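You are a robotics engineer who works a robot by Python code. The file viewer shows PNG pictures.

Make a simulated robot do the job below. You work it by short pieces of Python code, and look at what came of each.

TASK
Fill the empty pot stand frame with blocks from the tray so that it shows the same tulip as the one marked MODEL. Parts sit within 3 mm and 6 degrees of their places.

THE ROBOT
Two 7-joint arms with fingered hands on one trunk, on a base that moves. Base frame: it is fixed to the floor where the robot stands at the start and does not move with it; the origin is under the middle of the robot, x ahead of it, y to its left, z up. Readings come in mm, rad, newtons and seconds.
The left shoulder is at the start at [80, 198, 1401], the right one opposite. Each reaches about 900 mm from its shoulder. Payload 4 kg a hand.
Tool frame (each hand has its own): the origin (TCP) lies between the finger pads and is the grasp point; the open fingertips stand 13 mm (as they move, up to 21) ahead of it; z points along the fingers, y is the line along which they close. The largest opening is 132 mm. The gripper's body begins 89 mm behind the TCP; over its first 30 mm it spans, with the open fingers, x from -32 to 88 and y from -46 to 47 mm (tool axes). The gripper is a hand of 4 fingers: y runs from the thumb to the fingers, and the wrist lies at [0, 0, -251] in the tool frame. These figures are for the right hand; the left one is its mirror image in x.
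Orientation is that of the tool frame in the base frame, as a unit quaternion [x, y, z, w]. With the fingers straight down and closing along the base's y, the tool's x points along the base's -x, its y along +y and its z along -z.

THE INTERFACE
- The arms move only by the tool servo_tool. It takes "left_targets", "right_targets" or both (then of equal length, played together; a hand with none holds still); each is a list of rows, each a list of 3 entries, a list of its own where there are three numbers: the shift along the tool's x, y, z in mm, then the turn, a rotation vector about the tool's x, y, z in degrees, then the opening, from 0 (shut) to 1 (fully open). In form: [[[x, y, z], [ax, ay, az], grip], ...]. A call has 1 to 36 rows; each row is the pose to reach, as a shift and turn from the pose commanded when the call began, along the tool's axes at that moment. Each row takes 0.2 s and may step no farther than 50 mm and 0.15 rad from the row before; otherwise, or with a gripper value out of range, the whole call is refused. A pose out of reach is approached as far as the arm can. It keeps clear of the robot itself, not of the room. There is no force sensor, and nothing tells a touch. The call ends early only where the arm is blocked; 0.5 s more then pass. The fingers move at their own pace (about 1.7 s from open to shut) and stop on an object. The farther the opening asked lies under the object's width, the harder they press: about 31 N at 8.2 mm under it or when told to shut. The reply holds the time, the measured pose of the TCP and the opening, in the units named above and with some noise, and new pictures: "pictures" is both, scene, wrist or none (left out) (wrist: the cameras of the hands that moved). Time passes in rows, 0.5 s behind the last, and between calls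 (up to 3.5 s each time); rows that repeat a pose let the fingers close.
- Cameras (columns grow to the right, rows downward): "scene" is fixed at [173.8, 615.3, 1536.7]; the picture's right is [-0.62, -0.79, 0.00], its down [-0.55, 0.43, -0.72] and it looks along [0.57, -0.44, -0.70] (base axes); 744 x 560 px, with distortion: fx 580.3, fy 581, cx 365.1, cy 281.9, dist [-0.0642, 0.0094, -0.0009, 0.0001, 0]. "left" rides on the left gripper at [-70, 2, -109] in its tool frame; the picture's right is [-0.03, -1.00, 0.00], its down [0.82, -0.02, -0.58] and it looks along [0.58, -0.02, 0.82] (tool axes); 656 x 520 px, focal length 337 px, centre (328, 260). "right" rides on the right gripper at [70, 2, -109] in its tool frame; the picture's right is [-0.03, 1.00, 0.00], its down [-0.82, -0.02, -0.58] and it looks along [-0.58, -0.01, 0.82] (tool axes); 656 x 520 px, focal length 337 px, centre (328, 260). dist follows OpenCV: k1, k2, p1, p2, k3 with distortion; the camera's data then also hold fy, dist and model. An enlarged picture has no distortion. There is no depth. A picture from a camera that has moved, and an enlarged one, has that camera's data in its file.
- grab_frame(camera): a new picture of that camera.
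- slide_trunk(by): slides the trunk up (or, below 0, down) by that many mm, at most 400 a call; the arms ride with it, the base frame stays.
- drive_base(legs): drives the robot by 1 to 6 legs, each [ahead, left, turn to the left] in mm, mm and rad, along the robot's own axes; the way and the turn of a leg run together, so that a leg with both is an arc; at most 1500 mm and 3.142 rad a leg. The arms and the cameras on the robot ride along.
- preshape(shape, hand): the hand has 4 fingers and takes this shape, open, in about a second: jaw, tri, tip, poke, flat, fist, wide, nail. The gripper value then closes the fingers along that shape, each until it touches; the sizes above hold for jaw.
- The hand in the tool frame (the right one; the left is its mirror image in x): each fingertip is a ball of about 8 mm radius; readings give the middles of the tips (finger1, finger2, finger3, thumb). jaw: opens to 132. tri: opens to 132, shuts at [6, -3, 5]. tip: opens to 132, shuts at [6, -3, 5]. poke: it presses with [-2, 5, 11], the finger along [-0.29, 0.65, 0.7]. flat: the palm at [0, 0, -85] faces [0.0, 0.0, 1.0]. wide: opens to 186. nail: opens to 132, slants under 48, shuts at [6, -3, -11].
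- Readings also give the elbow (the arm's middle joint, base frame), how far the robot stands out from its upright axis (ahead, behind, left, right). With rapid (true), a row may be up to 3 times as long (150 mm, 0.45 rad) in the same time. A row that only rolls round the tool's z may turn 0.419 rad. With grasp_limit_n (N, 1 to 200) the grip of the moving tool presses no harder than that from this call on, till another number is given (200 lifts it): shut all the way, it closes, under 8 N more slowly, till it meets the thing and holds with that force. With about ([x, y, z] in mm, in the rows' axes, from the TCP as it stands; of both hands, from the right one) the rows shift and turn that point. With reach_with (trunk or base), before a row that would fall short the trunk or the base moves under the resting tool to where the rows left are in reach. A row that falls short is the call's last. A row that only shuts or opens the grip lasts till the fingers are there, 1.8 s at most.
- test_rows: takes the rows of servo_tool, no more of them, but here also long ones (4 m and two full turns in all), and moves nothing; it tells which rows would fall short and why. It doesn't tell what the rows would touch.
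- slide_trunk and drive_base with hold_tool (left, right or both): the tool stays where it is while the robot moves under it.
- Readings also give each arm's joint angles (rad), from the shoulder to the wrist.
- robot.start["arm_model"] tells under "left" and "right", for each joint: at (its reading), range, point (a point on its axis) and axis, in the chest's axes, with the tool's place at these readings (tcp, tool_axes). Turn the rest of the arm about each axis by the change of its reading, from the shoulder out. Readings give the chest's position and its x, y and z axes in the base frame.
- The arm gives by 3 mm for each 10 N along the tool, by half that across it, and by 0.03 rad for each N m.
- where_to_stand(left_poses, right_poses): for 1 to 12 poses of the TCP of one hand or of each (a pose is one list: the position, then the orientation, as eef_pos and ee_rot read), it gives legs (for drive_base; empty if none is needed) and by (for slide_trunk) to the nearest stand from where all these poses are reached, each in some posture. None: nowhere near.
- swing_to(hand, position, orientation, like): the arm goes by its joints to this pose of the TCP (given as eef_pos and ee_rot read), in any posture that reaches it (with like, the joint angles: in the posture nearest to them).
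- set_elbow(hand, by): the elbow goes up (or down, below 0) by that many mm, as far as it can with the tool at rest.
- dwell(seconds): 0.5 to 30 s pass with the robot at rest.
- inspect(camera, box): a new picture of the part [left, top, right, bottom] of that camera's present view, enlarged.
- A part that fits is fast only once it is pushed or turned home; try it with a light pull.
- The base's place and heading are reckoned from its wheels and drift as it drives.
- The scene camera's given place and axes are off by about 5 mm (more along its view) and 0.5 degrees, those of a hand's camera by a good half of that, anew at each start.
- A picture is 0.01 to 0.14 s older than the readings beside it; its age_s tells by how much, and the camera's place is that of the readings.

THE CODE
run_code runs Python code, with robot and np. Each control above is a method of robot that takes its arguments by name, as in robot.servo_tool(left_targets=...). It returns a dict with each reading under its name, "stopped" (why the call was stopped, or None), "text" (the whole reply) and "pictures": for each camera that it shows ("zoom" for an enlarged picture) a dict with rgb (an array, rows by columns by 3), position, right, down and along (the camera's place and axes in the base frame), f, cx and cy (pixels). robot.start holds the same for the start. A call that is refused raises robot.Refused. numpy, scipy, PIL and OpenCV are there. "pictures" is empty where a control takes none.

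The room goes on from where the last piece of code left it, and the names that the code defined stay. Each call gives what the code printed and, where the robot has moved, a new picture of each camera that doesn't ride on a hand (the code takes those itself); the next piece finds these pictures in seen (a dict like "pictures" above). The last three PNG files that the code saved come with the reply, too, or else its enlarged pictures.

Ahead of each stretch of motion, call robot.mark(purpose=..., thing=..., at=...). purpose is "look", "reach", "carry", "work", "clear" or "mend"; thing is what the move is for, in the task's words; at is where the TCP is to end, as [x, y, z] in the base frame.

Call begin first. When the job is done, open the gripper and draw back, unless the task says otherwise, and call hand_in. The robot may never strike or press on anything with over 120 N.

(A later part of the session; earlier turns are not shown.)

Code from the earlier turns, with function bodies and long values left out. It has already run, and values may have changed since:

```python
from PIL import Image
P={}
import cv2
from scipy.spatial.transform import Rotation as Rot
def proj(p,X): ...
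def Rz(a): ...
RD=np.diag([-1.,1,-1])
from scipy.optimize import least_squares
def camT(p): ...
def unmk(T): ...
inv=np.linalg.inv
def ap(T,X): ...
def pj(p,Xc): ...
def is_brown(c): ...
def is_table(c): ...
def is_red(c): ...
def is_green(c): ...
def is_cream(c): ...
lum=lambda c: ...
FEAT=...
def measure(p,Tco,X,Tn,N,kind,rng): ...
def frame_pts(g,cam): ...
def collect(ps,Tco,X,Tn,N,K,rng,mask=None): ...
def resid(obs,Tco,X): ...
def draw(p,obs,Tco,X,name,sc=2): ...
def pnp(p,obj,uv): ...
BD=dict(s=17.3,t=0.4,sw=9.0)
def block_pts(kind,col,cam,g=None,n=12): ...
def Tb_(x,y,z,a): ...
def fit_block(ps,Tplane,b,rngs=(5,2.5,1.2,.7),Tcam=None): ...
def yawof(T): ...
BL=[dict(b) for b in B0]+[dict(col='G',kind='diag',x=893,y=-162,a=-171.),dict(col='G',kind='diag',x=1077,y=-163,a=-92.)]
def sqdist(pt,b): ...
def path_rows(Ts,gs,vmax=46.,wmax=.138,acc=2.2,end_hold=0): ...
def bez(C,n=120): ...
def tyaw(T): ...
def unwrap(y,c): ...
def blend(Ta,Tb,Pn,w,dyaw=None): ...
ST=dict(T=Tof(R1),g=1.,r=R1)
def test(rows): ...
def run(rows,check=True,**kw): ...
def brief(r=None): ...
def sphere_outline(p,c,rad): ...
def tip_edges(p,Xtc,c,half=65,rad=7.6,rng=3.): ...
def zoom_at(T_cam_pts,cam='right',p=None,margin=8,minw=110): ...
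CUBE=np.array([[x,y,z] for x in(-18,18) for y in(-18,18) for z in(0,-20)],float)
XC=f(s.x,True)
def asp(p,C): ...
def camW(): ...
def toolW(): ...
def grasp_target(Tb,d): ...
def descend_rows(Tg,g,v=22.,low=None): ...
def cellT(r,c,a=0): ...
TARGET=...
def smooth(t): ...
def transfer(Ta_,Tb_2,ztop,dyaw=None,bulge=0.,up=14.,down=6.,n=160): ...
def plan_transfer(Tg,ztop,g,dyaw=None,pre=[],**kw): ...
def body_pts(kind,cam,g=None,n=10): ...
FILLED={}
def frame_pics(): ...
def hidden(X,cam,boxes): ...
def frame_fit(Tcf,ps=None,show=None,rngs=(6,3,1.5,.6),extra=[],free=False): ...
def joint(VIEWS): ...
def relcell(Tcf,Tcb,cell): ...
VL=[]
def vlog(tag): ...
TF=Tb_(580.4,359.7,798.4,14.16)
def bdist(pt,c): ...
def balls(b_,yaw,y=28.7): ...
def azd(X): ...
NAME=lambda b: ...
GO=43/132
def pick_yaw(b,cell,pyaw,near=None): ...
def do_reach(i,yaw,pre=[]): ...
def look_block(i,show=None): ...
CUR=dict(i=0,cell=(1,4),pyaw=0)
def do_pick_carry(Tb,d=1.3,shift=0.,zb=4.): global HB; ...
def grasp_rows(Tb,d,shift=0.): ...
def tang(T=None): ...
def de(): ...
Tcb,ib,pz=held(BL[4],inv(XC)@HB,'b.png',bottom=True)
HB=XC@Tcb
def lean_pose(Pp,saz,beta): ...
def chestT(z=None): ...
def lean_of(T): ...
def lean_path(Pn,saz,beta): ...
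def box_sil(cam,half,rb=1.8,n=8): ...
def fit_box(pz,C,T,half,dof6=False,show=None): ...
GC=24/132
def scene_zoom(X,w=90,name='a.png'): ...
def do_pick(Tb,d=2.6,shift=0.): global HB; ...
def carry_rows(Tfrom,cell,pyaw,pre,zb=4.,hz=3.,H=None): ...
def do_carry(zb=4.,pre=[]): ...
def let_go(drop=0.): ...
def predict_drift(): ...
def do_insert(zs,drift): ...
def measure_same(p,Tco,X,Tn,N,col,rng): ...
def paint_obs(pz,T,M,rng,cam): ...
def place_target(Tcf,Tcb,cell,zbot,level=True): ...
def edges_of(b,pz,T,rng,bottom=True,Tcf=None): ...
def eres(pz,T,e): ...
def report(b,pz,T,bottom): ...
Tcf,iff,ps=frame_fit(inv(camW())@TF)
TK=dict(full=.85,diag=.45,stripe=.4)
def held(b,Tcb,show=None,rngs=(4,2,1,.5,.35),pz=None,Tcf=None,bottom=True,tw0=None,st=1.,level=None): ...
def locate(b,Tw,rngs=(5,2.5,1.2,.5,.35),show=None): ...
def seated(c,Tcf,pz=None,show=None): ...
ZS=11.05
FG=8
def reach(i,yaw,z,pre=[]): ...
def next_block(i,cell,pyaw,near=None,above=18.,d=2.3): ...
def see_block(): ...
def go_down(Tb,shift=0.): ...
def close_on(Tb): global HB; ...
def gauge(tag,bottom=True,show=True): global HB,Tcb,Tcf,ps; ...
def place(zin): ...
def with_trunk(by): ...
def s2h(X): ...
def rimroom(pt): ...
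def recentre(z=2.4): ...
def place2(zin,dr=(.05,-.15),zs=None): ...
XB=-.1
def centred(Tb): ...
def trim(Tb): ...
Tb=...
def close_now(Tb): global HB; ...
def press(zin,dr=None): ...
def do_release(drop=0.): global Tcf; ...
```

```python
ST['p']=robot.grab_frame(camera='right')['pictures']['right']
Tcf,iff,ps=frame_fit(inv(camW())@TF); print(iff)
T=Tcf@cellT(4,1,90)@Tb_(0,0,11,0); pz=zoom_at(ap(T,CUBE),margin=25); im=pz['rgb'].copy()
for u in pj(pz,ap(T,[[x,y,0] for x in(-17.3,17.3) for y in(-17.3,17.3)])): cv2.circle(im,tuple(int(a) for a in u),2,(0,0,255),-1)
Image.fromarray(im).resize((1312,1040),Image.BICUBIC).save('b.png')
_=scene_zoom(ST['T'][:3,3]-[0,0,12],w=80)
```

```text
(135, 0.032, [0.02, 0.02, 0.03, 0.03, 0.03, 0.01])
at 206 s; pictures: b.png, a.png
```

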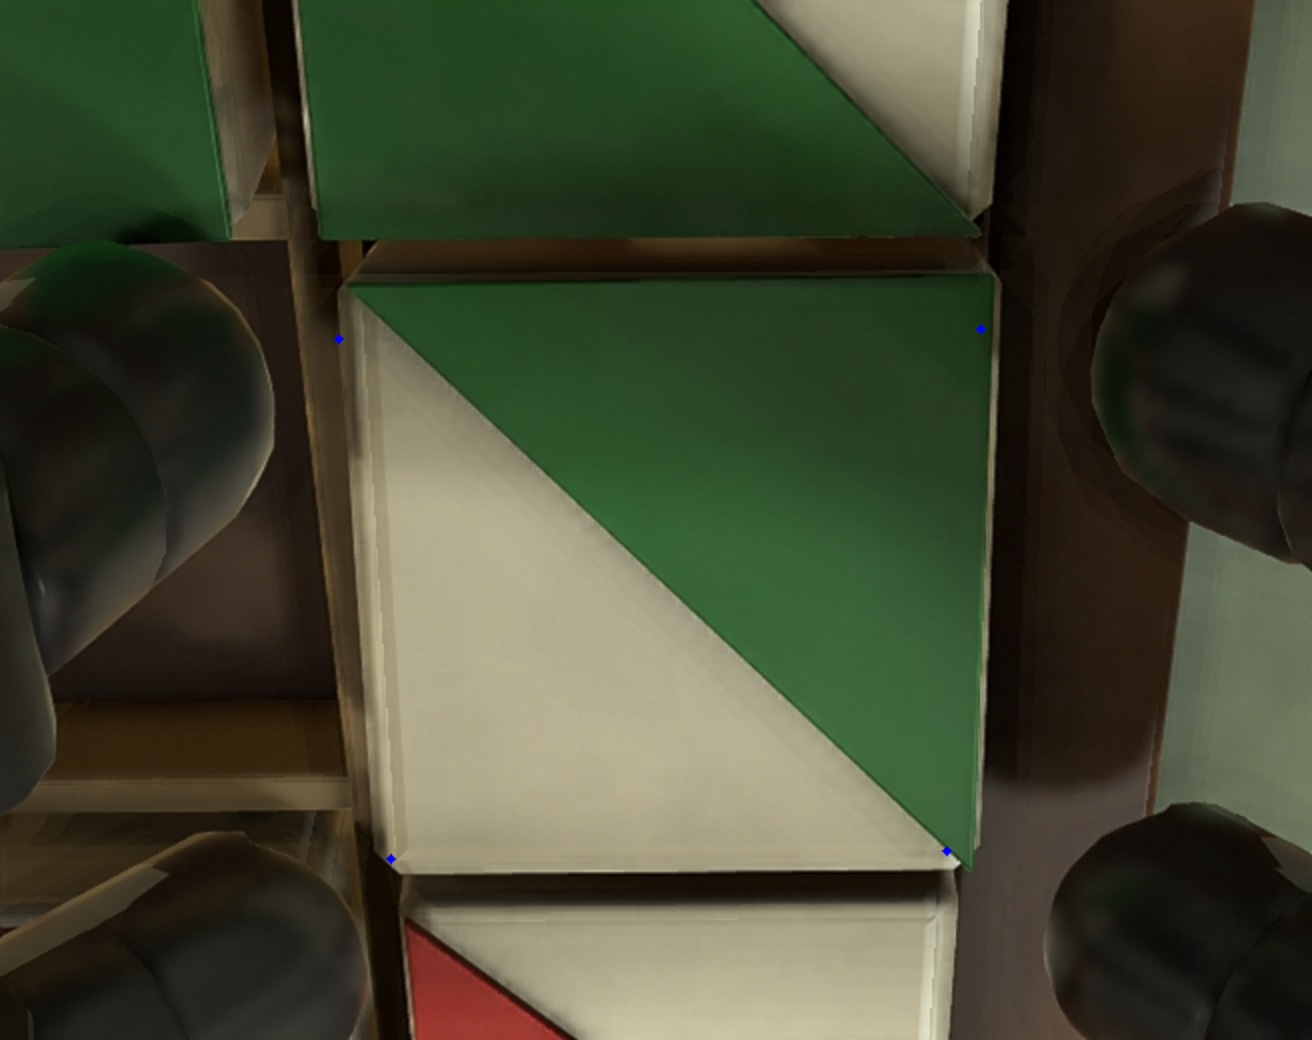

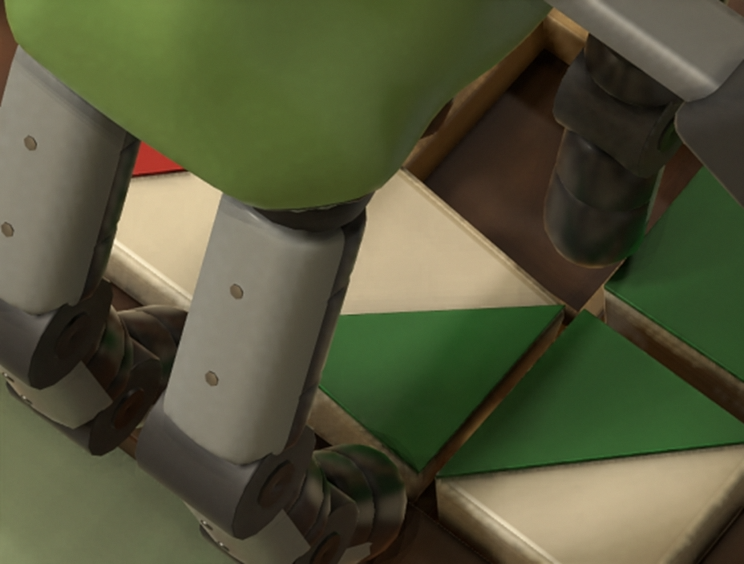

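```python
def any_pose(c,Tcf,pz=None,show='b.png'):
    col,kind,a=TARGET[c]; bb=dict(col=col,kind=kind); C0=Tcf@cellT(*c)
    pz=pz or zoom_at(ap(C0@Tb_(0,0,14,0),CUBE),margin=25); best=None
    for dirn,tl in [(0,0)]+[(d,t) for d in (0,90,180,270) for t in (7,13)]:
        n_=Rz(dirn)[:,0]; R_=Rot.from_rotvec(np.radians(tl)*np.cross(n_,[0,0,1])).as_matrix()   # side n_ raised
        D=np.eye(4); D[:3,:3]=R_; D[:3,3]=-18*n_+[0,0,-9.6]+R_@(18*n_+[0,0,20.7])+n_*tl/12
        try: T,ib,_=held(bb,C0@D@Tb_(0,0,0,a),pz=pz,bottom=False,st=6,rngs=(3,1.4,1.4,.8,.5,.35))
        except Exception: continue
        sc=ib[0]-300*ib[3]
        if best is None or sc>best[0]: best=(sc,T,ib)
    T,ib,_=held(bb,best[1],show,pz=pz,bottom=False,st=4,rngs=(.5,.35)); D=inv(C0)@T
    cs=ap(D@Tb_(0,0,0,-a),[[x,y,z] for z in(0,-20.7) for x in(18,-18) for y in(18,-18)])
    print(ib,'top middle',D[:3,3].round(2),'normal tilt',np.degrees(D[:2,2]).round(1),'yaw',round(unwrap(yawof(D)-a,0),1)); print(cs.round(1).tolist()); return D
D=any_pose((4,1),Tcf,pz)
```

```text
(48, 48, 'pa+0.00 ne+0.04 pa+0.00 si-0.02', 0.012) top middle [-3.37  0.54 14.42] normal tilt [-13.6  -0.3] yaw 0.1
[[14.1, 18.6, 18.8], [14.1, -17.4, 18.6], [-20.9, 18.5, 10.2], [-20.8, -17.5, 10.0], [19.0, 18.7, -1.3], [19.1, -17.3, -1.5], [-16.0, 18.6, -9.9], [-15.9, -17.4, -10.1]]
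at 206 s; pictures: b.png
```

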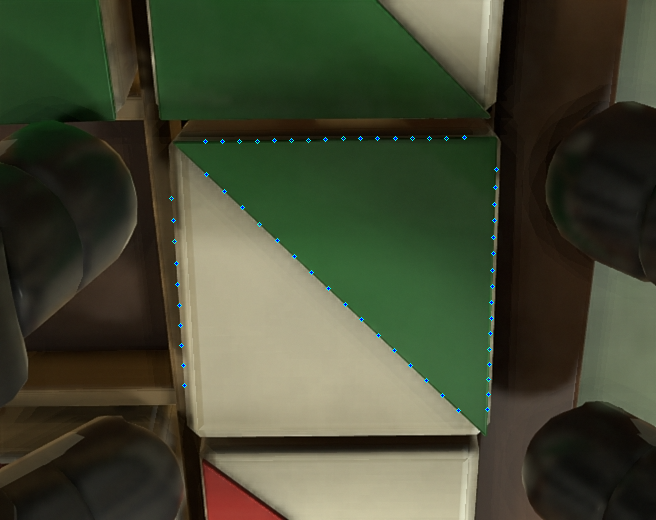

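```python
def press_home(c,D):
    """press the raised side down with the handiest fingertip, hand level as it is"""
    global Tcf
    A=inv(Tcf@cellT(*c))@inv(XC); hi=-D[:2,2]/np.linalg.norm(D[:2,2]); spot=D[:2,3]*.6+hi*11
    tips=[ap(A,[sx*18,sy*30.,12.7]) for sx in(1,-1) for sy in(1,-1)]
    # nearest tip, with a slight liking for a move toward the tray
    tip=min(tips,key=lambda t_:np.linalg.norm(spot-t_[:2])+.15*(spot-t_[:2])[1]); dxy=TF[:3,:3]@np.r_[spot-tip[:2],0]
    top=ap(D,[[x,y,0] for x in(18,-18) for y in(18,-18)])[:,2].max()
    a=ST['T'][:3,3].copy(); e0=VL[-2]['e'][2] if VL[-1]['tag'].endswith('in') else VL[-1]['e'][2]
    ztip=(inv(TF)@ST['T'])[2,3]+e0-12.7      # free height of the tips at the present command
    up=top+3.5-ztip; end=a+dxy+[0,0,11.7-ztip]
    Pn=np.vstack([np.linspace(a,a+[0,0,up*.7],10)[:-1],bez([a+[0,0,up*.7],a+[0,0,up*1.15],a+dxy+[0,0,up*1.15],a+dxy+[0,0,up*.7]],40)[:-1],np.linspace(a+dxy+[0,0,up*.7],end,12)])
    rows=[(T,GO) for T,_ in path_rows(blend(ST['T'],ST['T'],Pn,np.zeros(len(Pn)),0.),0,vmax=np.r_[np.full(49,8.),np.full(11,4.)],acc=1.)]
    robot.mark(purpose='mend',thing=NAME(BL[FILLED[c]]),at=end.round(1).tolist())
    print('press at',spot.round(1),'shift',dxy.round(1),'tips now',round(ztip,1),round(tip[2],1),len(rows))
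    run(rows); Tcf,iff,ps=frame_fit(inv(camW())@TF); print('tips at',ap(inv(Tcf)@inv(XC),[0,0,12.7])[2].round(2),'frame',unmk(camW()@Tcf)[[0,1,2,5]].round(1))
    scene_zoom(ap(TF,cellT(*c)[:3,3]+[0,0,11]),w=80); Image.fromarray(ST['p']['rgb']).save('b.png')
press_home((4,1),D)
```

```text
press at [9.  0.6] shift [ -1.1 -31.5   0. ] tips now 10.1 11.6 9
tips at 12.75 frame [582.7 359.5 798.1  14.3]
at 208 s; pictures: scene, a.png, b.png
```

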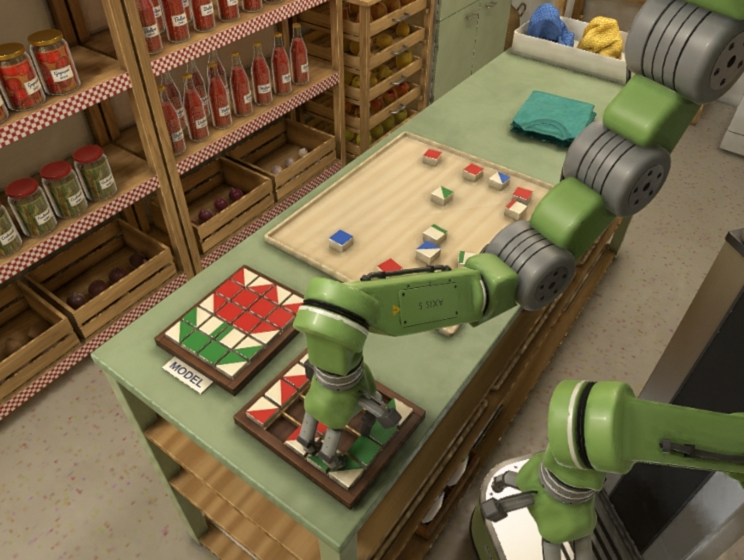

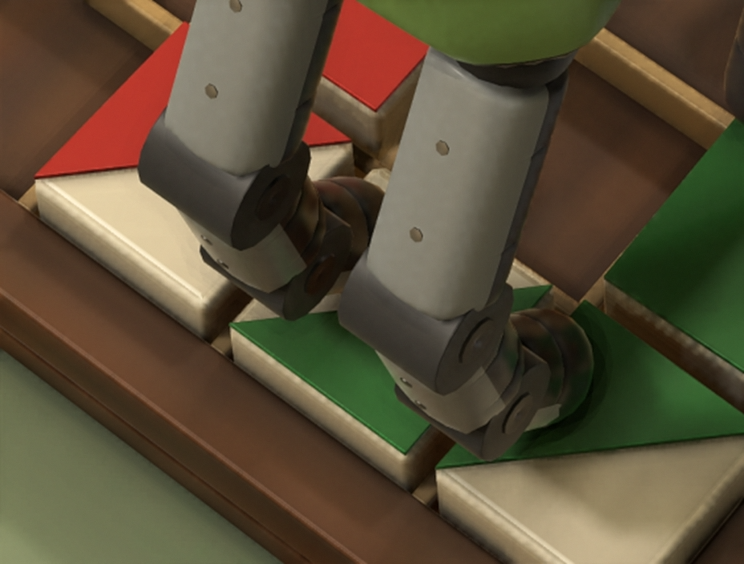

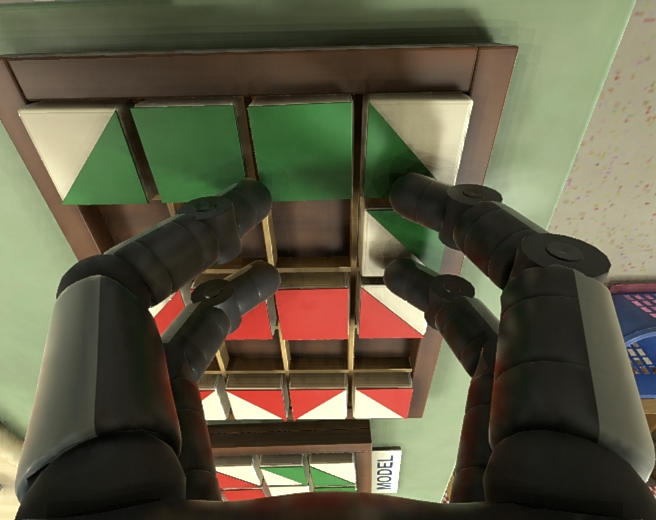

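```python
TSF=Ts_scene=None
def scene_check(cells=None,verbose=True):
    global TSF
    pz=robot.inspect(camera='scene', box=[225,335,435,515])['pictures']['zoom']
    T0s=inv(camT(pz))@Tb_(589.27,358.25,792.06,14.64) if TSF is None else TSF
    TSF,iff,_=frame_fit(T0s,ps=[pz],rngs=(3,1.5,.6)); out={}
    for c in cells or sorted(FILLED):
        X=ap(camT(pz)@TSF,cellT(*c)[:3,3]+[0,0,8]); uv=proj(P['scene'],X)
        z_=robot.inspect(camera='scene', box=[int(uv[0]-55),int(uv[1]-41),int(uv[0]+55),int(uv[1]+41)])['pictures']['zoom']
        col,kind,a=TARGET[c]; BD['t']=TK[kind]; C0=TSF@cellT(*c,a); T=C0@Tb_(0,0,ZS,0)
        for rng in (2,1,.6):
            M=block_pts(kind,col,inv(T)[:3,3],n=16); obs=collect([z_],T,*M,rng)
            s=least_squares(lambda v:np.r_[resid(obs,T@Tb_(v[0],v[1],0,v[2]),M[0]),v*.01],np.zeros(3),loss='cauchy',f_scale=.2); T=T@Tb_(s.x[0],s.x[1],0,s.x[2])
        D=inv(TSF@cellT(*c))@T; out[c]=(D[:2,3].round(2).tolist(),round(float(unwrap(yawof(D)-a,0)),1),len(s.fun)-3,len(M[0]),round(float(np.abs(s.fun[:-3]).mean()),2))
        if verbose: print(c,out[c])
    print('frame by the scene camera',unmk(camT(pz)@TSF).round(2),iff[:2]); Image.fromarray(pz['rgb']).save('a.png'); return out
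def pick(i,cell,pyaw,near=None,d=1.3):
    Tb=next_block(i,cell,pyaw,near=near,above=3.,d=d)
    for k in range(3):
        if centred(Tb): break
        Tb=trim(Tb)
    close_now(Tb)
pick(12,(2,1),0,near=20)
_=scene_check()
```

```text
pick yaw 24.1 room (60.9, 10) rows 22 bulge 0
block 12 in tool [-0.23  0.45  6.57] turn -0.2 cmd-map [0.  0.5] z 811.2 64 64 0.008
block 12 in tool [-0.64 -1.03  3.41] turn 0.28 cmd-map [ 0.9 -0.2] z 811.2 64 64 0.011
block 12 in tool [-0.38 -0.25  2.92] turn 0.31 cmd-map [ 1.3 -0.3] z 811.7 64 64 0.009
gripped: width 33.3 tips [23.6 24.4 22.  24.1] 5.2 in tool [-0.22  0.72  2.47] [-0.21  0.19  1.4 ] (63, 64, 'ne-0.03 pa-0.00 pa-0.00 pa+0.00 bo+0.03', 0.008)
(1, 1) ([-0.32, 0.29], 0.1, 48, 48, 0.04)
(1, 2) ([0.01, -0.2], -0.2, 48, 48, 0.02)
(1, 3) ([0.01, 0.26], -0.4, 48, 48, 0.05)
(1, 4) ([0.27, -0.58], -0.0, 48, 48, 0.02)
(3, 1) ([-0.65, 0.47], -0.1, 48, 48, 0.03)
(3, 2) ([0.04, -0.26], 0.7, 64, 64, 0.03)
(3, 3) ([-0.72, -0.14], 0.0, 64, 64, 0.04)
(3, 4) ([-0.44, -0.31], 0.2, 48, 48, 0.02)
(4, 1) ([-1.02, 0.82], 0.0, 48, 48, 0.03)
(5, 1) ([-0.69, -0.12], -0.7, 48, 48, 0.02)
(5, 2) ([-0.51, -0.03], 1.2, 64, 64, 0.01)
(5, 3) ([-0.57, 0.14], 0.3, 64, 64, 0.02)
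(5, 4) ([-0.21, 0.05], -0.6, 48, 48, 0.02)
frame by the scene camera [ 5.8928e+02  3.5835e+02  7.9134e+02 -1.0000e-02 -1.1000e-01  1.4620e+01] (205, 0.031)
at 216 s; pictures: scene, b.png, c.png, a.png
```

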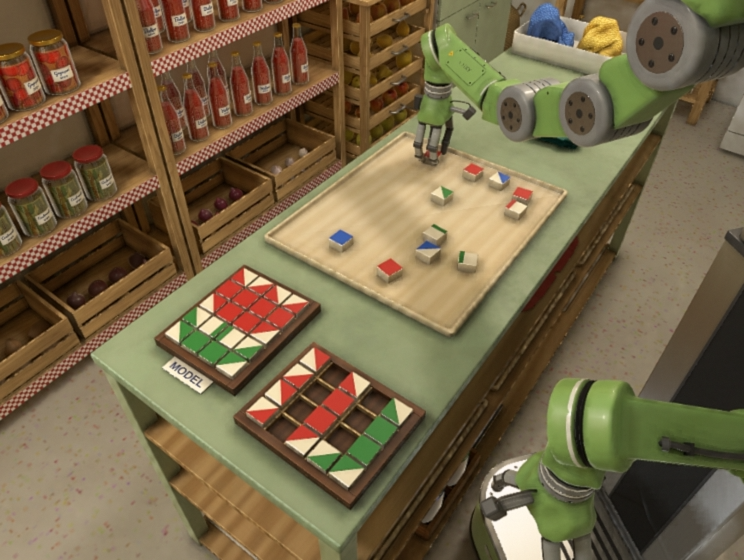

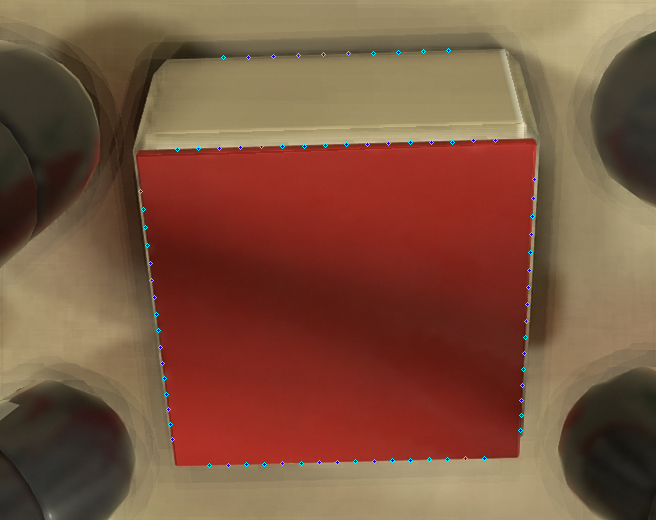

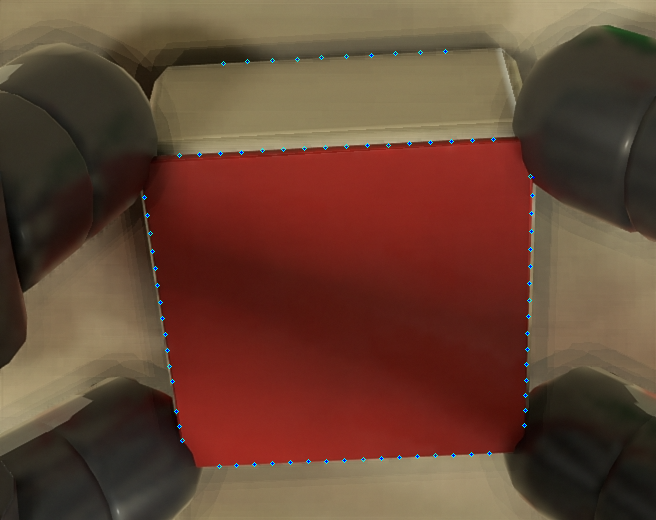

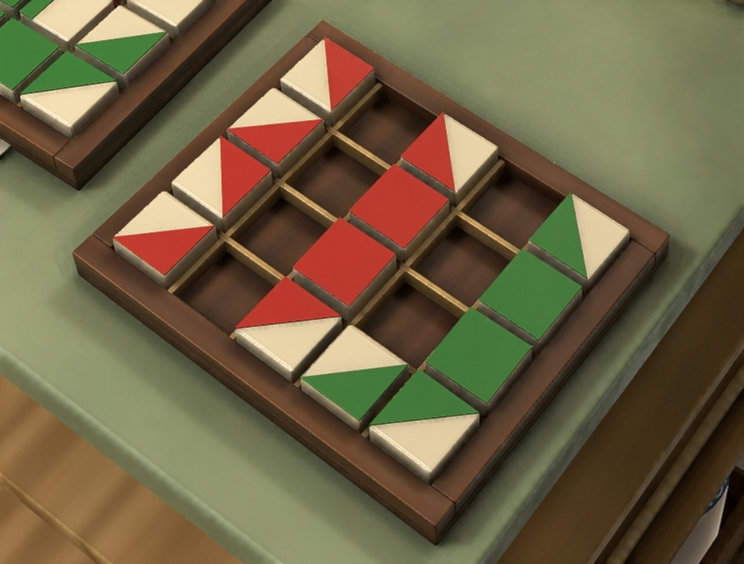

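```python
def twist():
    return unwrap((yawof(RD@HB[:3,:3]))*4,0)/4
def aim(z):
    T=place_target(Tcf,Tcb,CUR['cell'],z); tw=.4*twist(); c=ap(T,HB[:3,3]); M=np.eye(4); M[:3,:3]=Rz(tw); M[:3,3]=c-Rz(tw)@c
    return M@T
def zrel(): return 3.55-HB[2,3]
def lower(first=True):
    dr=predict_drift()*.8 if first else np.zeros(2); z=zrel(); rows=[]
    for zz in ((2.4,z) if first else (z,)):
        T=aim(max(zz,z)); T[:3,3]-=TF[:3,:3]@np.r_[dr,0]; rows.append((T,GC))
    run(rows,check=False); bot,tilt,ey=gauge('low',show=False)
    print('drift foreseen',dr.round(2),'found',(VL[-1]['e'][:2]-VL[-2]['e'][:2]).round(2),'twist',round(twist(),2),'want z',round(z,2)); return bot,ey
do_carry(3.6)
_=gauge('over',show=False)
bot,ey=lower()
```

```text
carry rows 24 bulge 0
t 222.0 pos [606.4, 427.8, 825.4] err [-0.4  1.1  1. ] w 32.7 tips [[16.8, 23.9, 4.9], [-17.7, 24.4, 5.6], [-17.3, -22.0, 4.6], [18.5, -24.1, 5.2]] q [-0.175, 0.733, 0.026, 0.979, 2.388, 2.159, 1.92] trunk [252.4, -106.6, 1283.9]
over bottom [0.81 0.39 3.62] tilt [-0.64 -0.29] yaw 0.81 | in tool [-0.53  0.6   2.54] (61, 64, 'ne+0.02 pa-0.00 pa-0.00 sa+0.01 bo+0.00', 0.007) | frame [582.8 358.6 796.5  14.2] (109, 0.025, [0.12, 0.03, 0.05, 0.04, 0.05, 0.02])
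12 over actual-cmd [-1.93  1.21  0.78  0.06 -0.09  0.12]
low bottom [-0.   -0.14  1.87] tilt [-0.66 -0.29] yaw 0.79 | in tool [-0.5   0.6   2.51] (61, 64, 'ne+0.04 pa-0.00 pa-0.00 sa+0.01', 0.007) | frame [581.7 359.1 798.2  14.2] (108, 0.024, [0.12, 0.03, 0.05, 0.04, 0.05, 0.02])
12 low actual-cmd [-1.68  0.64  1.61  0.06 -0.08 -0.05]
drift foreseen [ 0.23 -0.44] found [ 0.25 -0.57] twist 2.4 want z 1.01
at 223 s; pictures: scene, b.png
```

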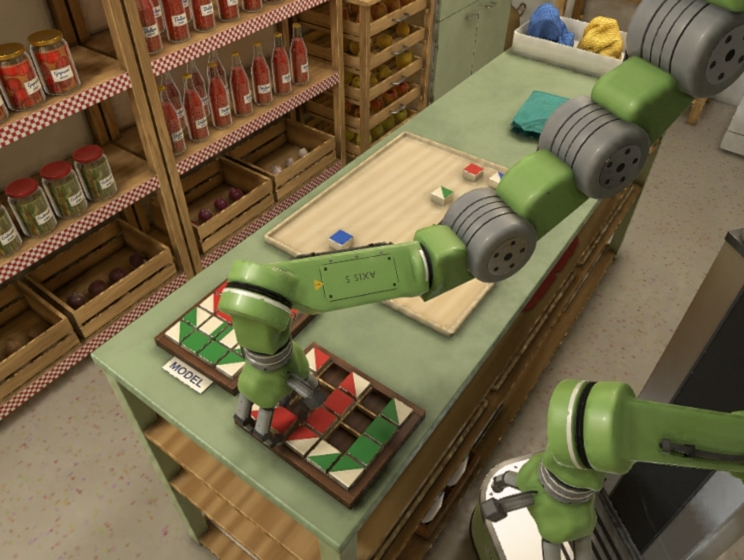

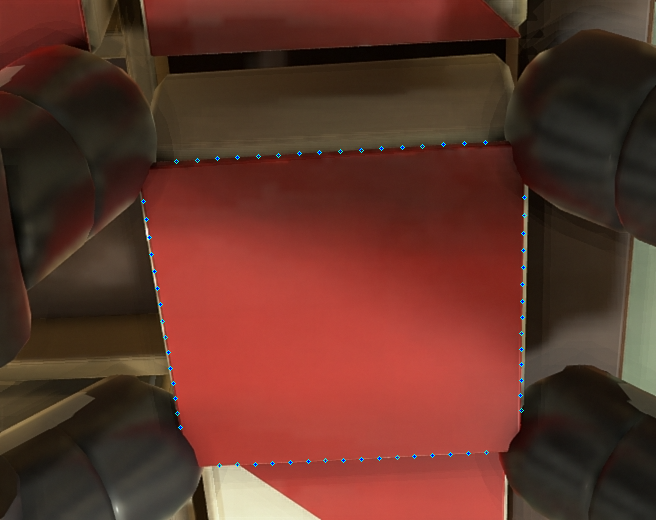

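```python
Tcf,iff,ps=frame_fit(inv(camW())@TF,show='a.png'); print(iff)
for c in [(3,1),(3,2),(4,1),(1,1)]:
    try: print(c,seated(c,Tcf))
    except Exception as e: print(c,e)
```

```text
(105, 0.023, [0.12, 0.03, 0.05, 0.04, 0.05, 0.02])
(3, 1) (array([-0.42,  0.31, 11.11]), array([-0.09,  0.03, -0.07]), (39, 48, 'hy-0.01 pa-0.00 pa+0.00 si+0.00', 0.006))
(3, 2) (array([ 0.19, -0.28, 11.21]), array([0.  , 0.02, 0.78]), (60, 64, 'ne-0.01 pa+0.00 ne+0.02 pa-0.00', 0.009))
(4, 1) (array([-1.09, -0.34, 17.57]), array([-0.01, -0.01,  0.05]), (9, 48, 'hy-0.02 pa-0.00 si+0.01', 0.005))
(1, 1) (array([-24.12,  -2.82,  33.51]), array([0.06, 0.04, 0.12]), (26, 48, 'pa+0.00 pa+0.00', 0.003))
at 223 s; pictures: a.png
```

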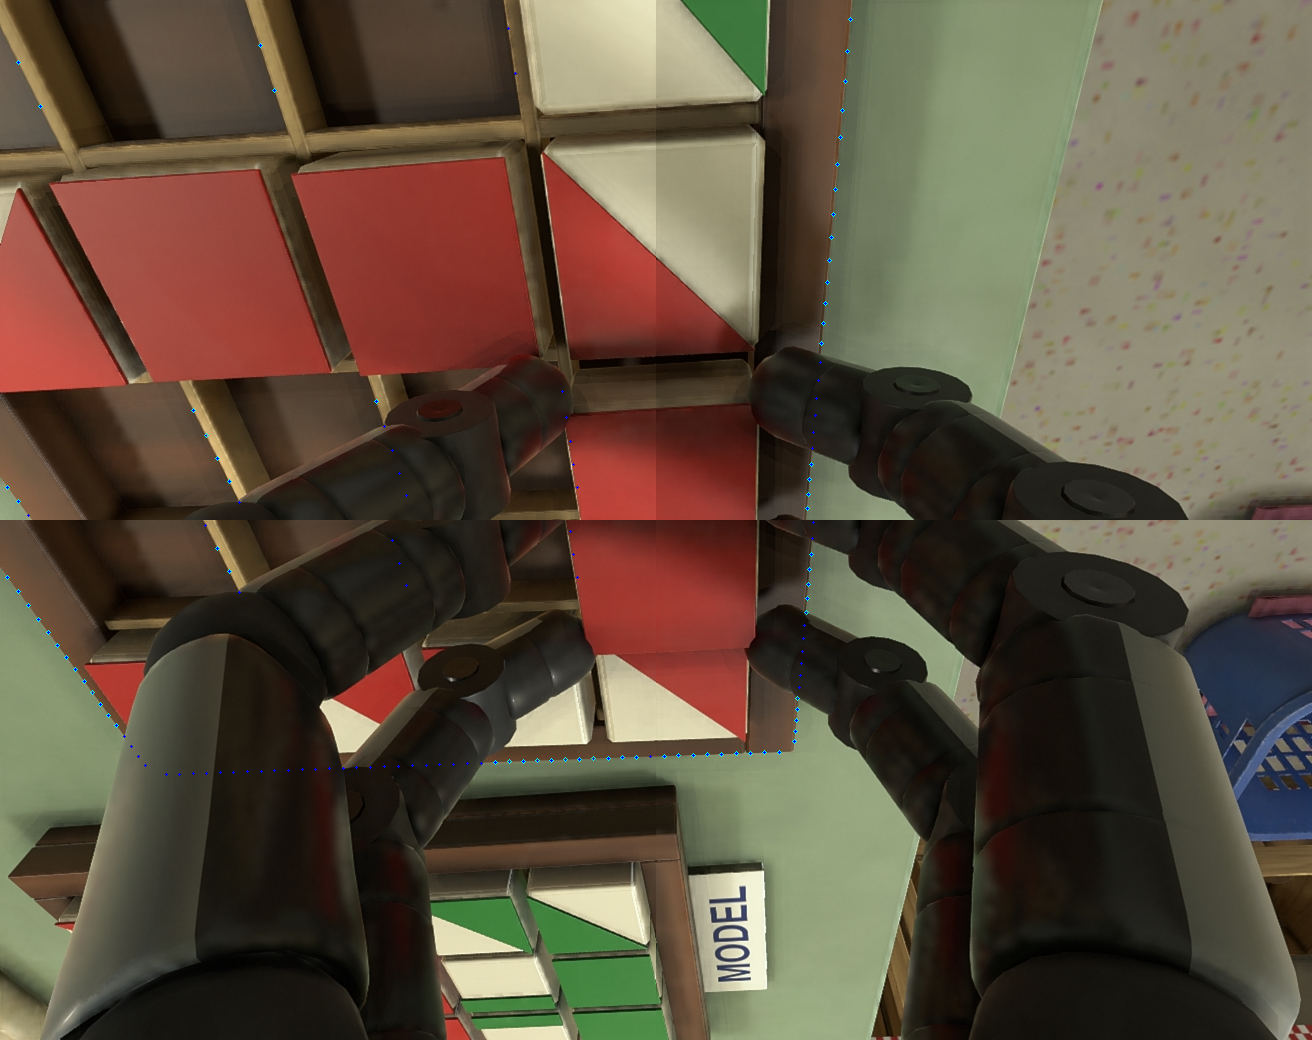

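```python
def drop_in(raise_=0.):
    global Tcf
    i,cell=CUR['i'],CUR['cell']; T=ST['T'].copy(); T[2,3]+=raise_
    robot.mark(purpose='clear',thing=NAME(BL[i]),at=T[:3,3].round(1).tolist())
    run([(T,GO),(T,GO),(T,GO)],check=False); FILLED[cell]=i
    Tcf,iff,ps=frame_fit(inv(camW())@TF); scene_zoom(ST['T'][:3,3]-[0,0,12],w=80)
    D=any_pose(cell,Tcf); flat=abs(D[2,3]-ZS)<1.2 and np.abs(np.degrees(D[:2,2])).max()<3
    print('flat' if flat else 'NOT FLAT'); return D,flat
D,flat=drop_in(.5)
```

```text
(64, 64, 'ne+0.02 pa-0.00 pa-0.00 pa+0.00', 0.012) top middle [ 0.08  0.05 11.55] normal tilt [ 0.1 -0. ] yaw 0.1
[[18.0, 18.1, 11.5], [18.1, -17.9, 11.5], [-18.0, 18.0, 11.6], [-17.9, -18.0, 11.6], [18.0, 18.1, -9.2], [18.1, -17.9, -9.2], [-18.0, 18.0, -9.1], [-17.9, -18.0, -9.1]]
flat
at 224 s; pictures: scene, a.png, b.png
```

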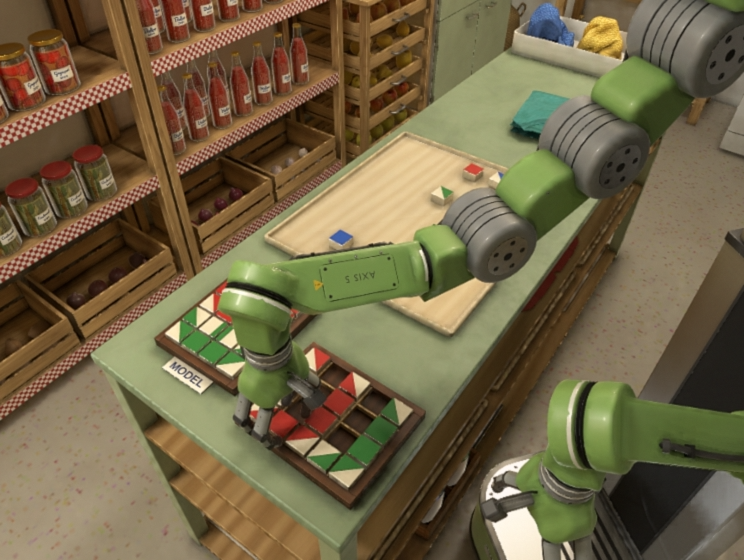

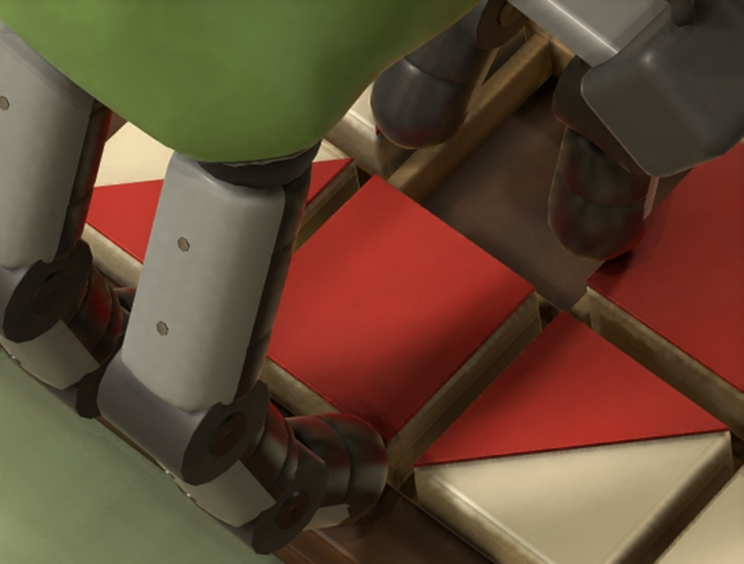

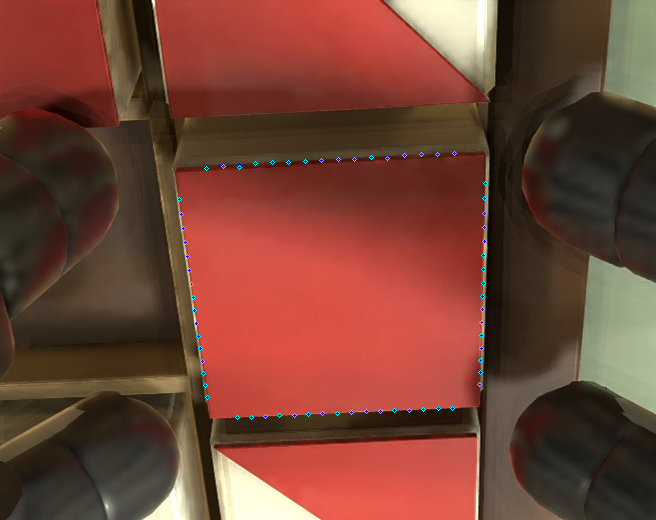

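```python
def zrel(): return 4.6-HB[2,3]
def trim(Tb,ff=np.zeros(2)):
    Tg,dp,dy=grasp_target(Tb,CUR['d']); assert np.abs(dp).max()<6 and abs(dy)<4
    Tg=Tg@Tb_(-XB,0,0,0); Tg[:2,3]+=ff; run([(Tg,ST['g'])],check=False); return see_block()
def centred(Tb):
    Tg,dp,dy=grasp_target(Tb,CUR['d']); H=inv(toolW())@Tb
    return abs(H[0,3]-XB)<.5 and abs(H[1,3])<1.2 and abs(dp[2])<.65 and abs(dy)<.9
def pick(i,cell,pyaw,near=None,d=1.3):
    a=ST['T'][:2,3].copy(); Tb=next_block(i,cell,pyaw,near=near,above=3.,d=d); e=BL[i]['X']-a; e/=np.linalg.norm(e)
    for k in range(3):
        if centred(Tb): break
        Tb=trim(Tb,e*(.65 if k==0 else 0))
    close_now(Tb)
def bring():
    do_carry(zrel()+2.)
    gauge('over',show=False); bot,ey=lower()
    if np.abs(bot[:2]).max()>.35: bot,ey=lower(False)
    return bot
XB=0.
pick(10,(2,3),0,near=10)
bot=bring()
```

```text
pick yaw 9.7 room (20.6, 21) rows 21 bulge 0
block 10 in tool [-1.43 -0.08  6.18] turn -0.06 cmd-map [1.4 0.2] z 811.6 64 64 0.008
block 10 in tool [0.5  0.87 3.95] turn -0.11 cmd-map [1.  0.4] z 811.1 64 64 0.007
block 10 in tool [-0.65 -0.1   2.75] turn -0.06 cmd-map [1.7 0.4] z 811.7 64 64 0.008
block 10 in tool [ 0.15 -0.57  3.55] turn -0.07 cmd-map [ 1.6 -0.2] z 811.6 64 64 0.006
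gripped: width 33.9 tips [23.1 22.6 24.8 24.2] 5.1 in tool [ 0.79 -0.26  3.16] [-0.45 -0.6   0.43] (62, 64, 'pa-0.01 pa+0.01 ne+0.02 pa-0.01 bo+0.04', 0.008)
carry rows 21 bulge 0
t 237.8 pos [628.2, 351.4, 825.5] err [1.1 1.1 0.6] w 32.9 tips [[17.3, 23.1, 5.2], [-17.7, 23.2, 5.2], [-18.3, -22.6, 4.7], [17.7, -23.8, 5.5]] q [-0.093, 0.464, 0.096, 1.351, 2.192, 2.457, 1.618] trunk [253.5, -107.9, 1283.6]
over bottom [1.21 1.22 3.1 ] tilt [-0.83 -0.65] yaw 0.71 | in tool [0.56 0.02 3.46] (61, 64, 'pa-0.00 sa+0.01 ne+0.03 pa-0.00 bo-0.00', 0.01) | frame [581.6 359.8 797.8  14.2] (96, 0.016, [0.09, 0.06, 0.04, 0.05, 0.05, 0.03])
10 over actual-cmd [-1.52  1.5   0.66  0.09  0.08 -0.06]
low bottom [-0.66  0.33  1.36] tilt [-1.18 -0.83] yaw 0.78 | in tool [ 0.57 -0.07  3.37] (60, 64, 'pa-0.00 sa+0.02 ne+0.04 pa-0.00', 0.014) | frame [581.7 361.  798.7  14.2] (100, 0.014, [0.1, 0.05, 0.04, 0.04, 0.05, 0.03])
10 low actual-cmd [-2.16  1.37  0.78  0.13  0.02  0.25]
drift foreseen [ 0.14 -0.5 ] found [-0.64 -0.13] twist 1.16 want z 1.14
low bottom [-0.37 -0.2   1.06] tilt [-1.1  -0.87] yaw 0.29 | in tool [ 0.56 -0.07  3.32] (61, 64, 'pa-0.00 sa+0.01 ne+0.02 pa-0.00', 0.007) | frame [581.8 358.9 797.6  14.1] (97, 0.013, [0.1, 0.05, 0.04, 0.04, 0.05, 0.03])
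10 low actual-cmd [-2.5   1.15  0.56  0.07  0.05  0.04]
drift foreseen [0. 0.] found [-0.34 -0.22] twist 1.19 want z 1.23
at 239 s; pictures: scene, c.png, b.png
```

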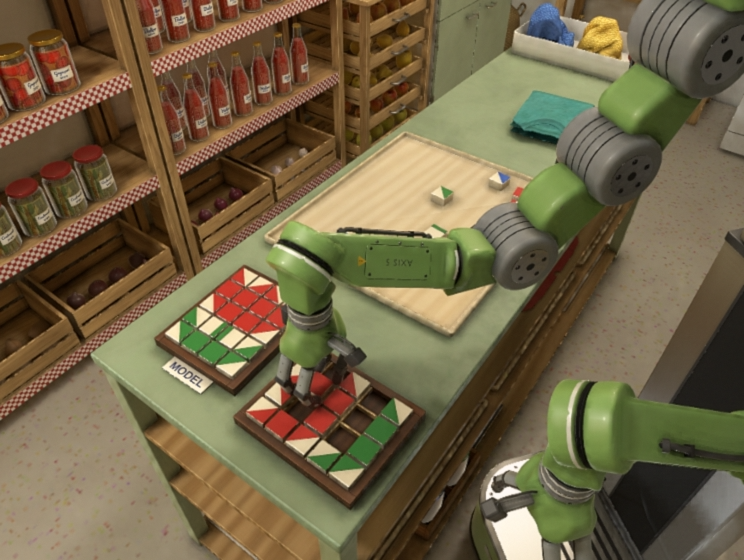

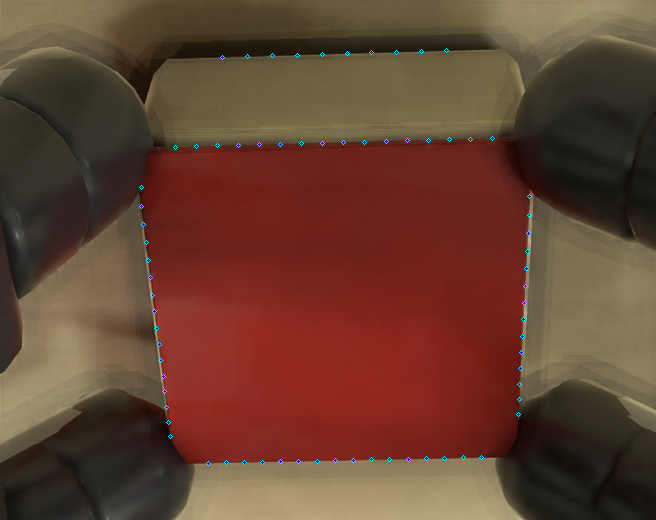

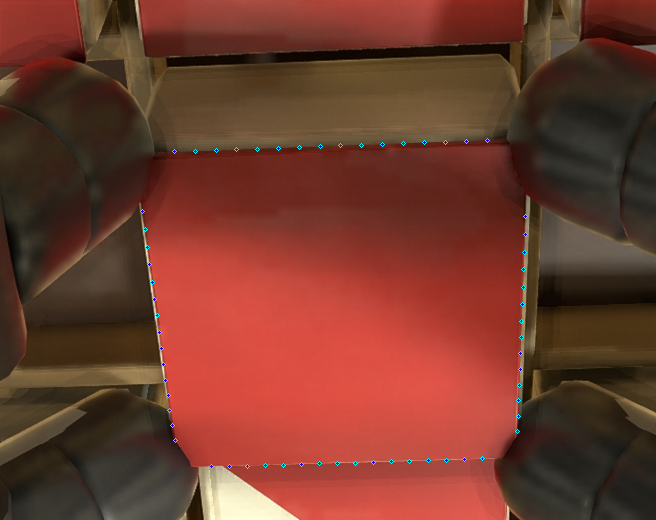

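```python
D,flat=drop_in()
print(flat)
print(D)
brief()
```

```text
(59, 64, 'ne+0.03 ne-0.03 pa-0.00 pa+0.00', 0.013) top middle [-0.31  3.86 14.85] normal tilt [-0.3 15.3] yaw -0.0
[[17.7, 21.2, 10.1], [17.7, -13.5, 19.7], [-18.3, 21.2, 10.0], [-18.3, -13.5, 19.6], [17.8, 15.7, -9.8], [17.8, -19.0, -0.2], [-18.2, 15.7, -10.0], [-18.2, -19.0, -0.4]]
NOT FLAT
False
[[ 9.99988096e-01  1.35302455e-03 -4.68792945e-03 -3.14229385e-01]
 [-5.59500072e-05  9.63899902e-01  2.66264861e-01  3.86257693e+00]
 [ 4.87895763e-03 -2.66261430e-01  9.63888503e-01  1.48486728e+01]
 [ 0.00000000e+00  0.00000000e+00  0.00000000e+00  1.00000000e+00]]
t 240.8 pos [625.3, 348.9, 823.4] err [-1.4 -0.2  0.6] w 41.4 tips [[19.0, 29.5, 5.4], [-18.4, 29.0, 4.9], [-18.4, -27.6, 5.4], [18.3, -28.2, 5.0]] q [-0.094, 0.456, 0.094, 1.358, 2.196, 2.452, 1.632] trunk [253.2, -108.2, 1283.6]
at 241 s; pictures: scene, a.png, b.png
```

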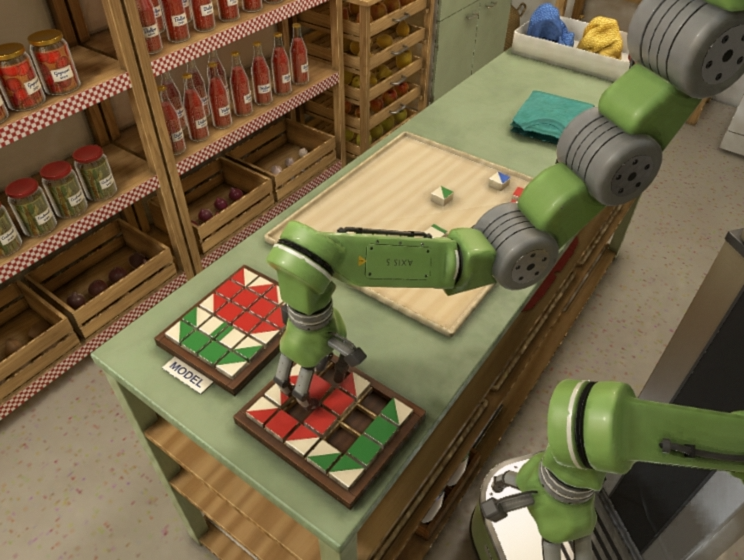

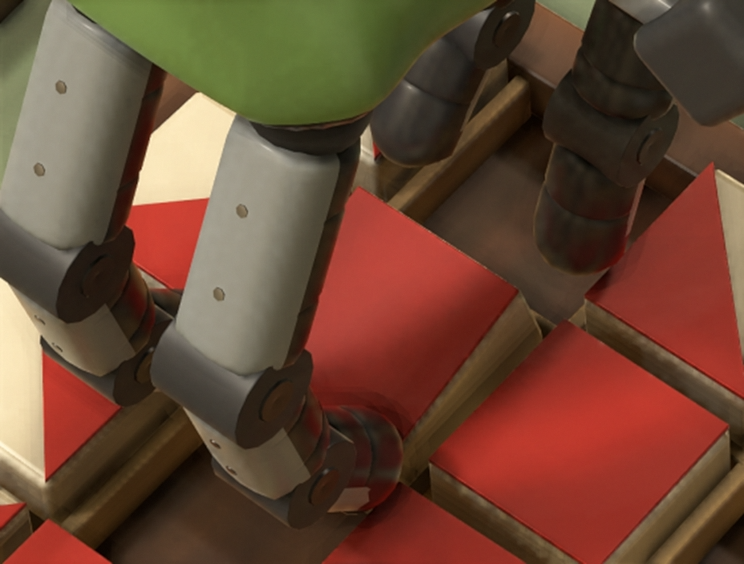

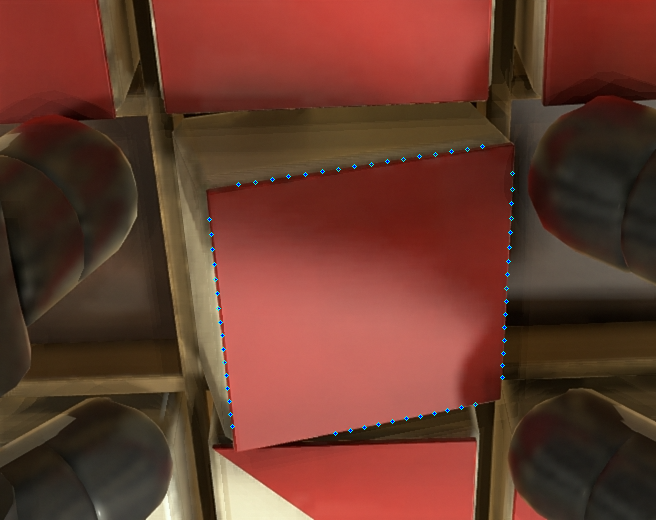

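```python
import inspect as _i
press_home((2,3),D)
brief()
```

```text
press at [ 0.  -8.7] shift [-22.3  17.2   0. ] tips now 12.3 12.4 8
tips at 16.37 frame [581.7 359.3 797.4  14.2]
t 242.9 pos [603.2, 366.4, 827.5] err [-1.2  0.1  5.3] w 44.2 tips [[19.0, 29.5, 5.4], [-18.4, 29.0, 4.9], [-17.8, -27.5, 4.3], [17.7, -29.3, 4.7]] q [-0.15, 0.504, 0.077, 1.312, 2.206, 2.426, 1.705] trunk [251.9, -108.6, 1284.6]
at 243 s; pictures: scene, a.png, b.png
```

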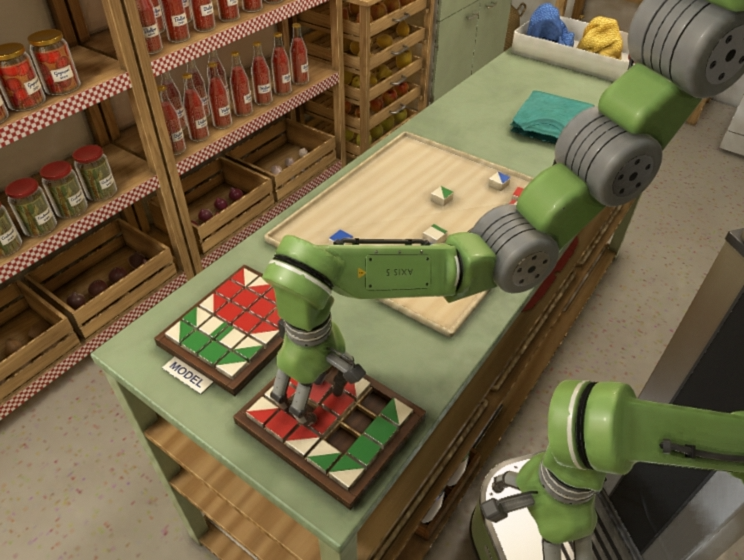

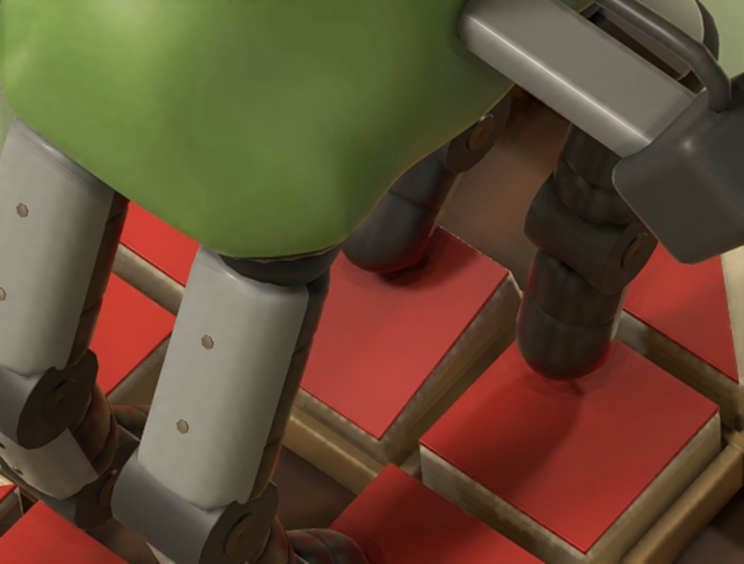

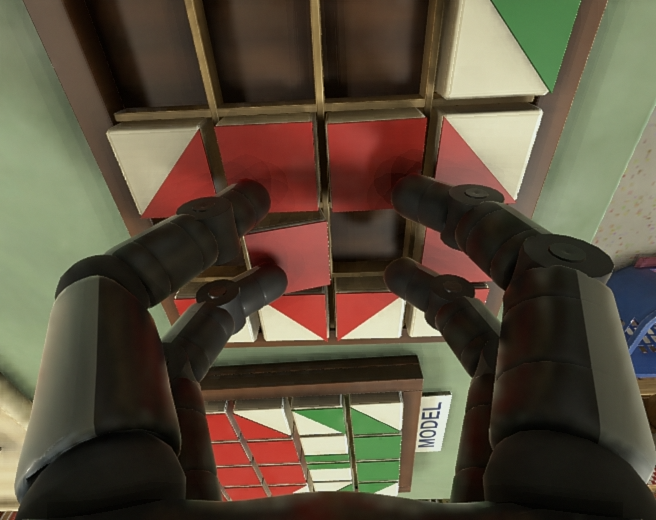

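```python
ST['p']=robot.grab_frame(camera='right')['pictures']['right']
Tcf,iff,ps=frame_fit(inv(camW())@TF)
D2=any_pose((2,3),Tcf)
A=inv(Tcf@cellT(2,3))@inv(XC)
print([ap(A,t).round(1) for t in np.array(ST['r']['right_fingertips'])])
```

```text
(48, 64, 'ne+0.01 pa-0.00 pa-0.00 pa+0.00', 0.009) top middle [-0.16  3.92 14.88] normal tilt [ 0.8 14.9] yaw -0.1
[[17.8, 21.3, 9.9], [17.9, -13.5, 19.3], [-18.2, 21.3, 10.5], [-18.1, -13.4, 19.8], [17.5, 15.9, -10.1], [17.6, -18.9, -0.7], [-18.5, 15.9, -9.5], [-18.4, -18.8, -0.2]]
[array([-34.9,  52.5,  23.4]), array([ 2.5, 51.4, 24.2]), array([ 1. , -5.1, 24.9]), array([-34.5,  -6.3,  24.2])]
at 243 s; pictures: b.png
```

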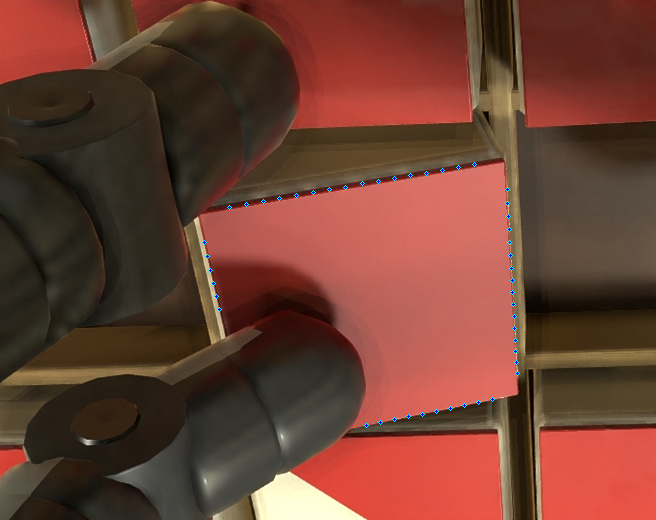

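```python
T0=ST['T'].copy(); rows=[]
for k in (.5,1.):
    T=T0.copy(); T[:3,3]+=TF[:3,:3]@np.array([0,3.2*k,-2.6*k]); rows.append((T,GO))
robot.mark(purpose='mend',thing=NAME(BL[10]),at=rows[-1][0][:3,3].round(1).tolist())
run(rows,check=False); brief()
Tcf,iff,ps=frame_fit(inv(camW())@TF); print('frame',unmk(camW()@Tcf)[[0,1,2,5]].round(1),iff)
scene_zoom(ap(TF,cellT(2,3)[:3,3]+[0,0,11]),w=80)
D2=any_pose((2,3),Tcf)
A=inv(Tcf@cellT(2,3))@inv(XC)
print([ap(A,t).round(1) for t in np.array(ST['r']['right_fingertips'])])
```

```text
t 243.9 pos [603.3, 371.5, 828.3] err [-0.4  2.1  8.7] w 44.7 tips [[19.0, 29.5, 5.4], [-18.4, 29.0, 4.9], [-17.6, -30.3, 4.9], [17.7, -29.3, 4.7]] q [-0.157, 0.524, 0.068, 1.292, 2.211, 2.409, 1.721] trunk [251.2, -108.6, 1283.5]
frame [581.9 359.7 797.5  14.2] (127, 0.017, [0.08, 0.03, 0.02, 0.02, 0.03, 0.02])
(44, 64, 'ne-0.01 pa+0.00 pa+0.00 pa-0.00', 0.008) top middle [-0.08  3.89 14.79] normal tilt [ 0.9 14.8] yaw -0.1
[[17.9, 21.3, 9.9], [18.0, -13.5, 19.2], [-18.1, 21.3, 10.4], [-18.0, -13.5, 19.7], [17.5, 15.9, -10.1], [17.6, -18.9, -0.8], [-18.5, 16.0, -9.6], [-18.4, -18.8, -0.3]]
[array([-34.8,  56.5,  24. ]), array([ 2.6, 55.4, 24.9]), array([ 0.8, -3.8, 25.2]), array([-34.5,  -2.3,  25. ])]
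at 244 s; pictures: scene, a.png, b.png
```

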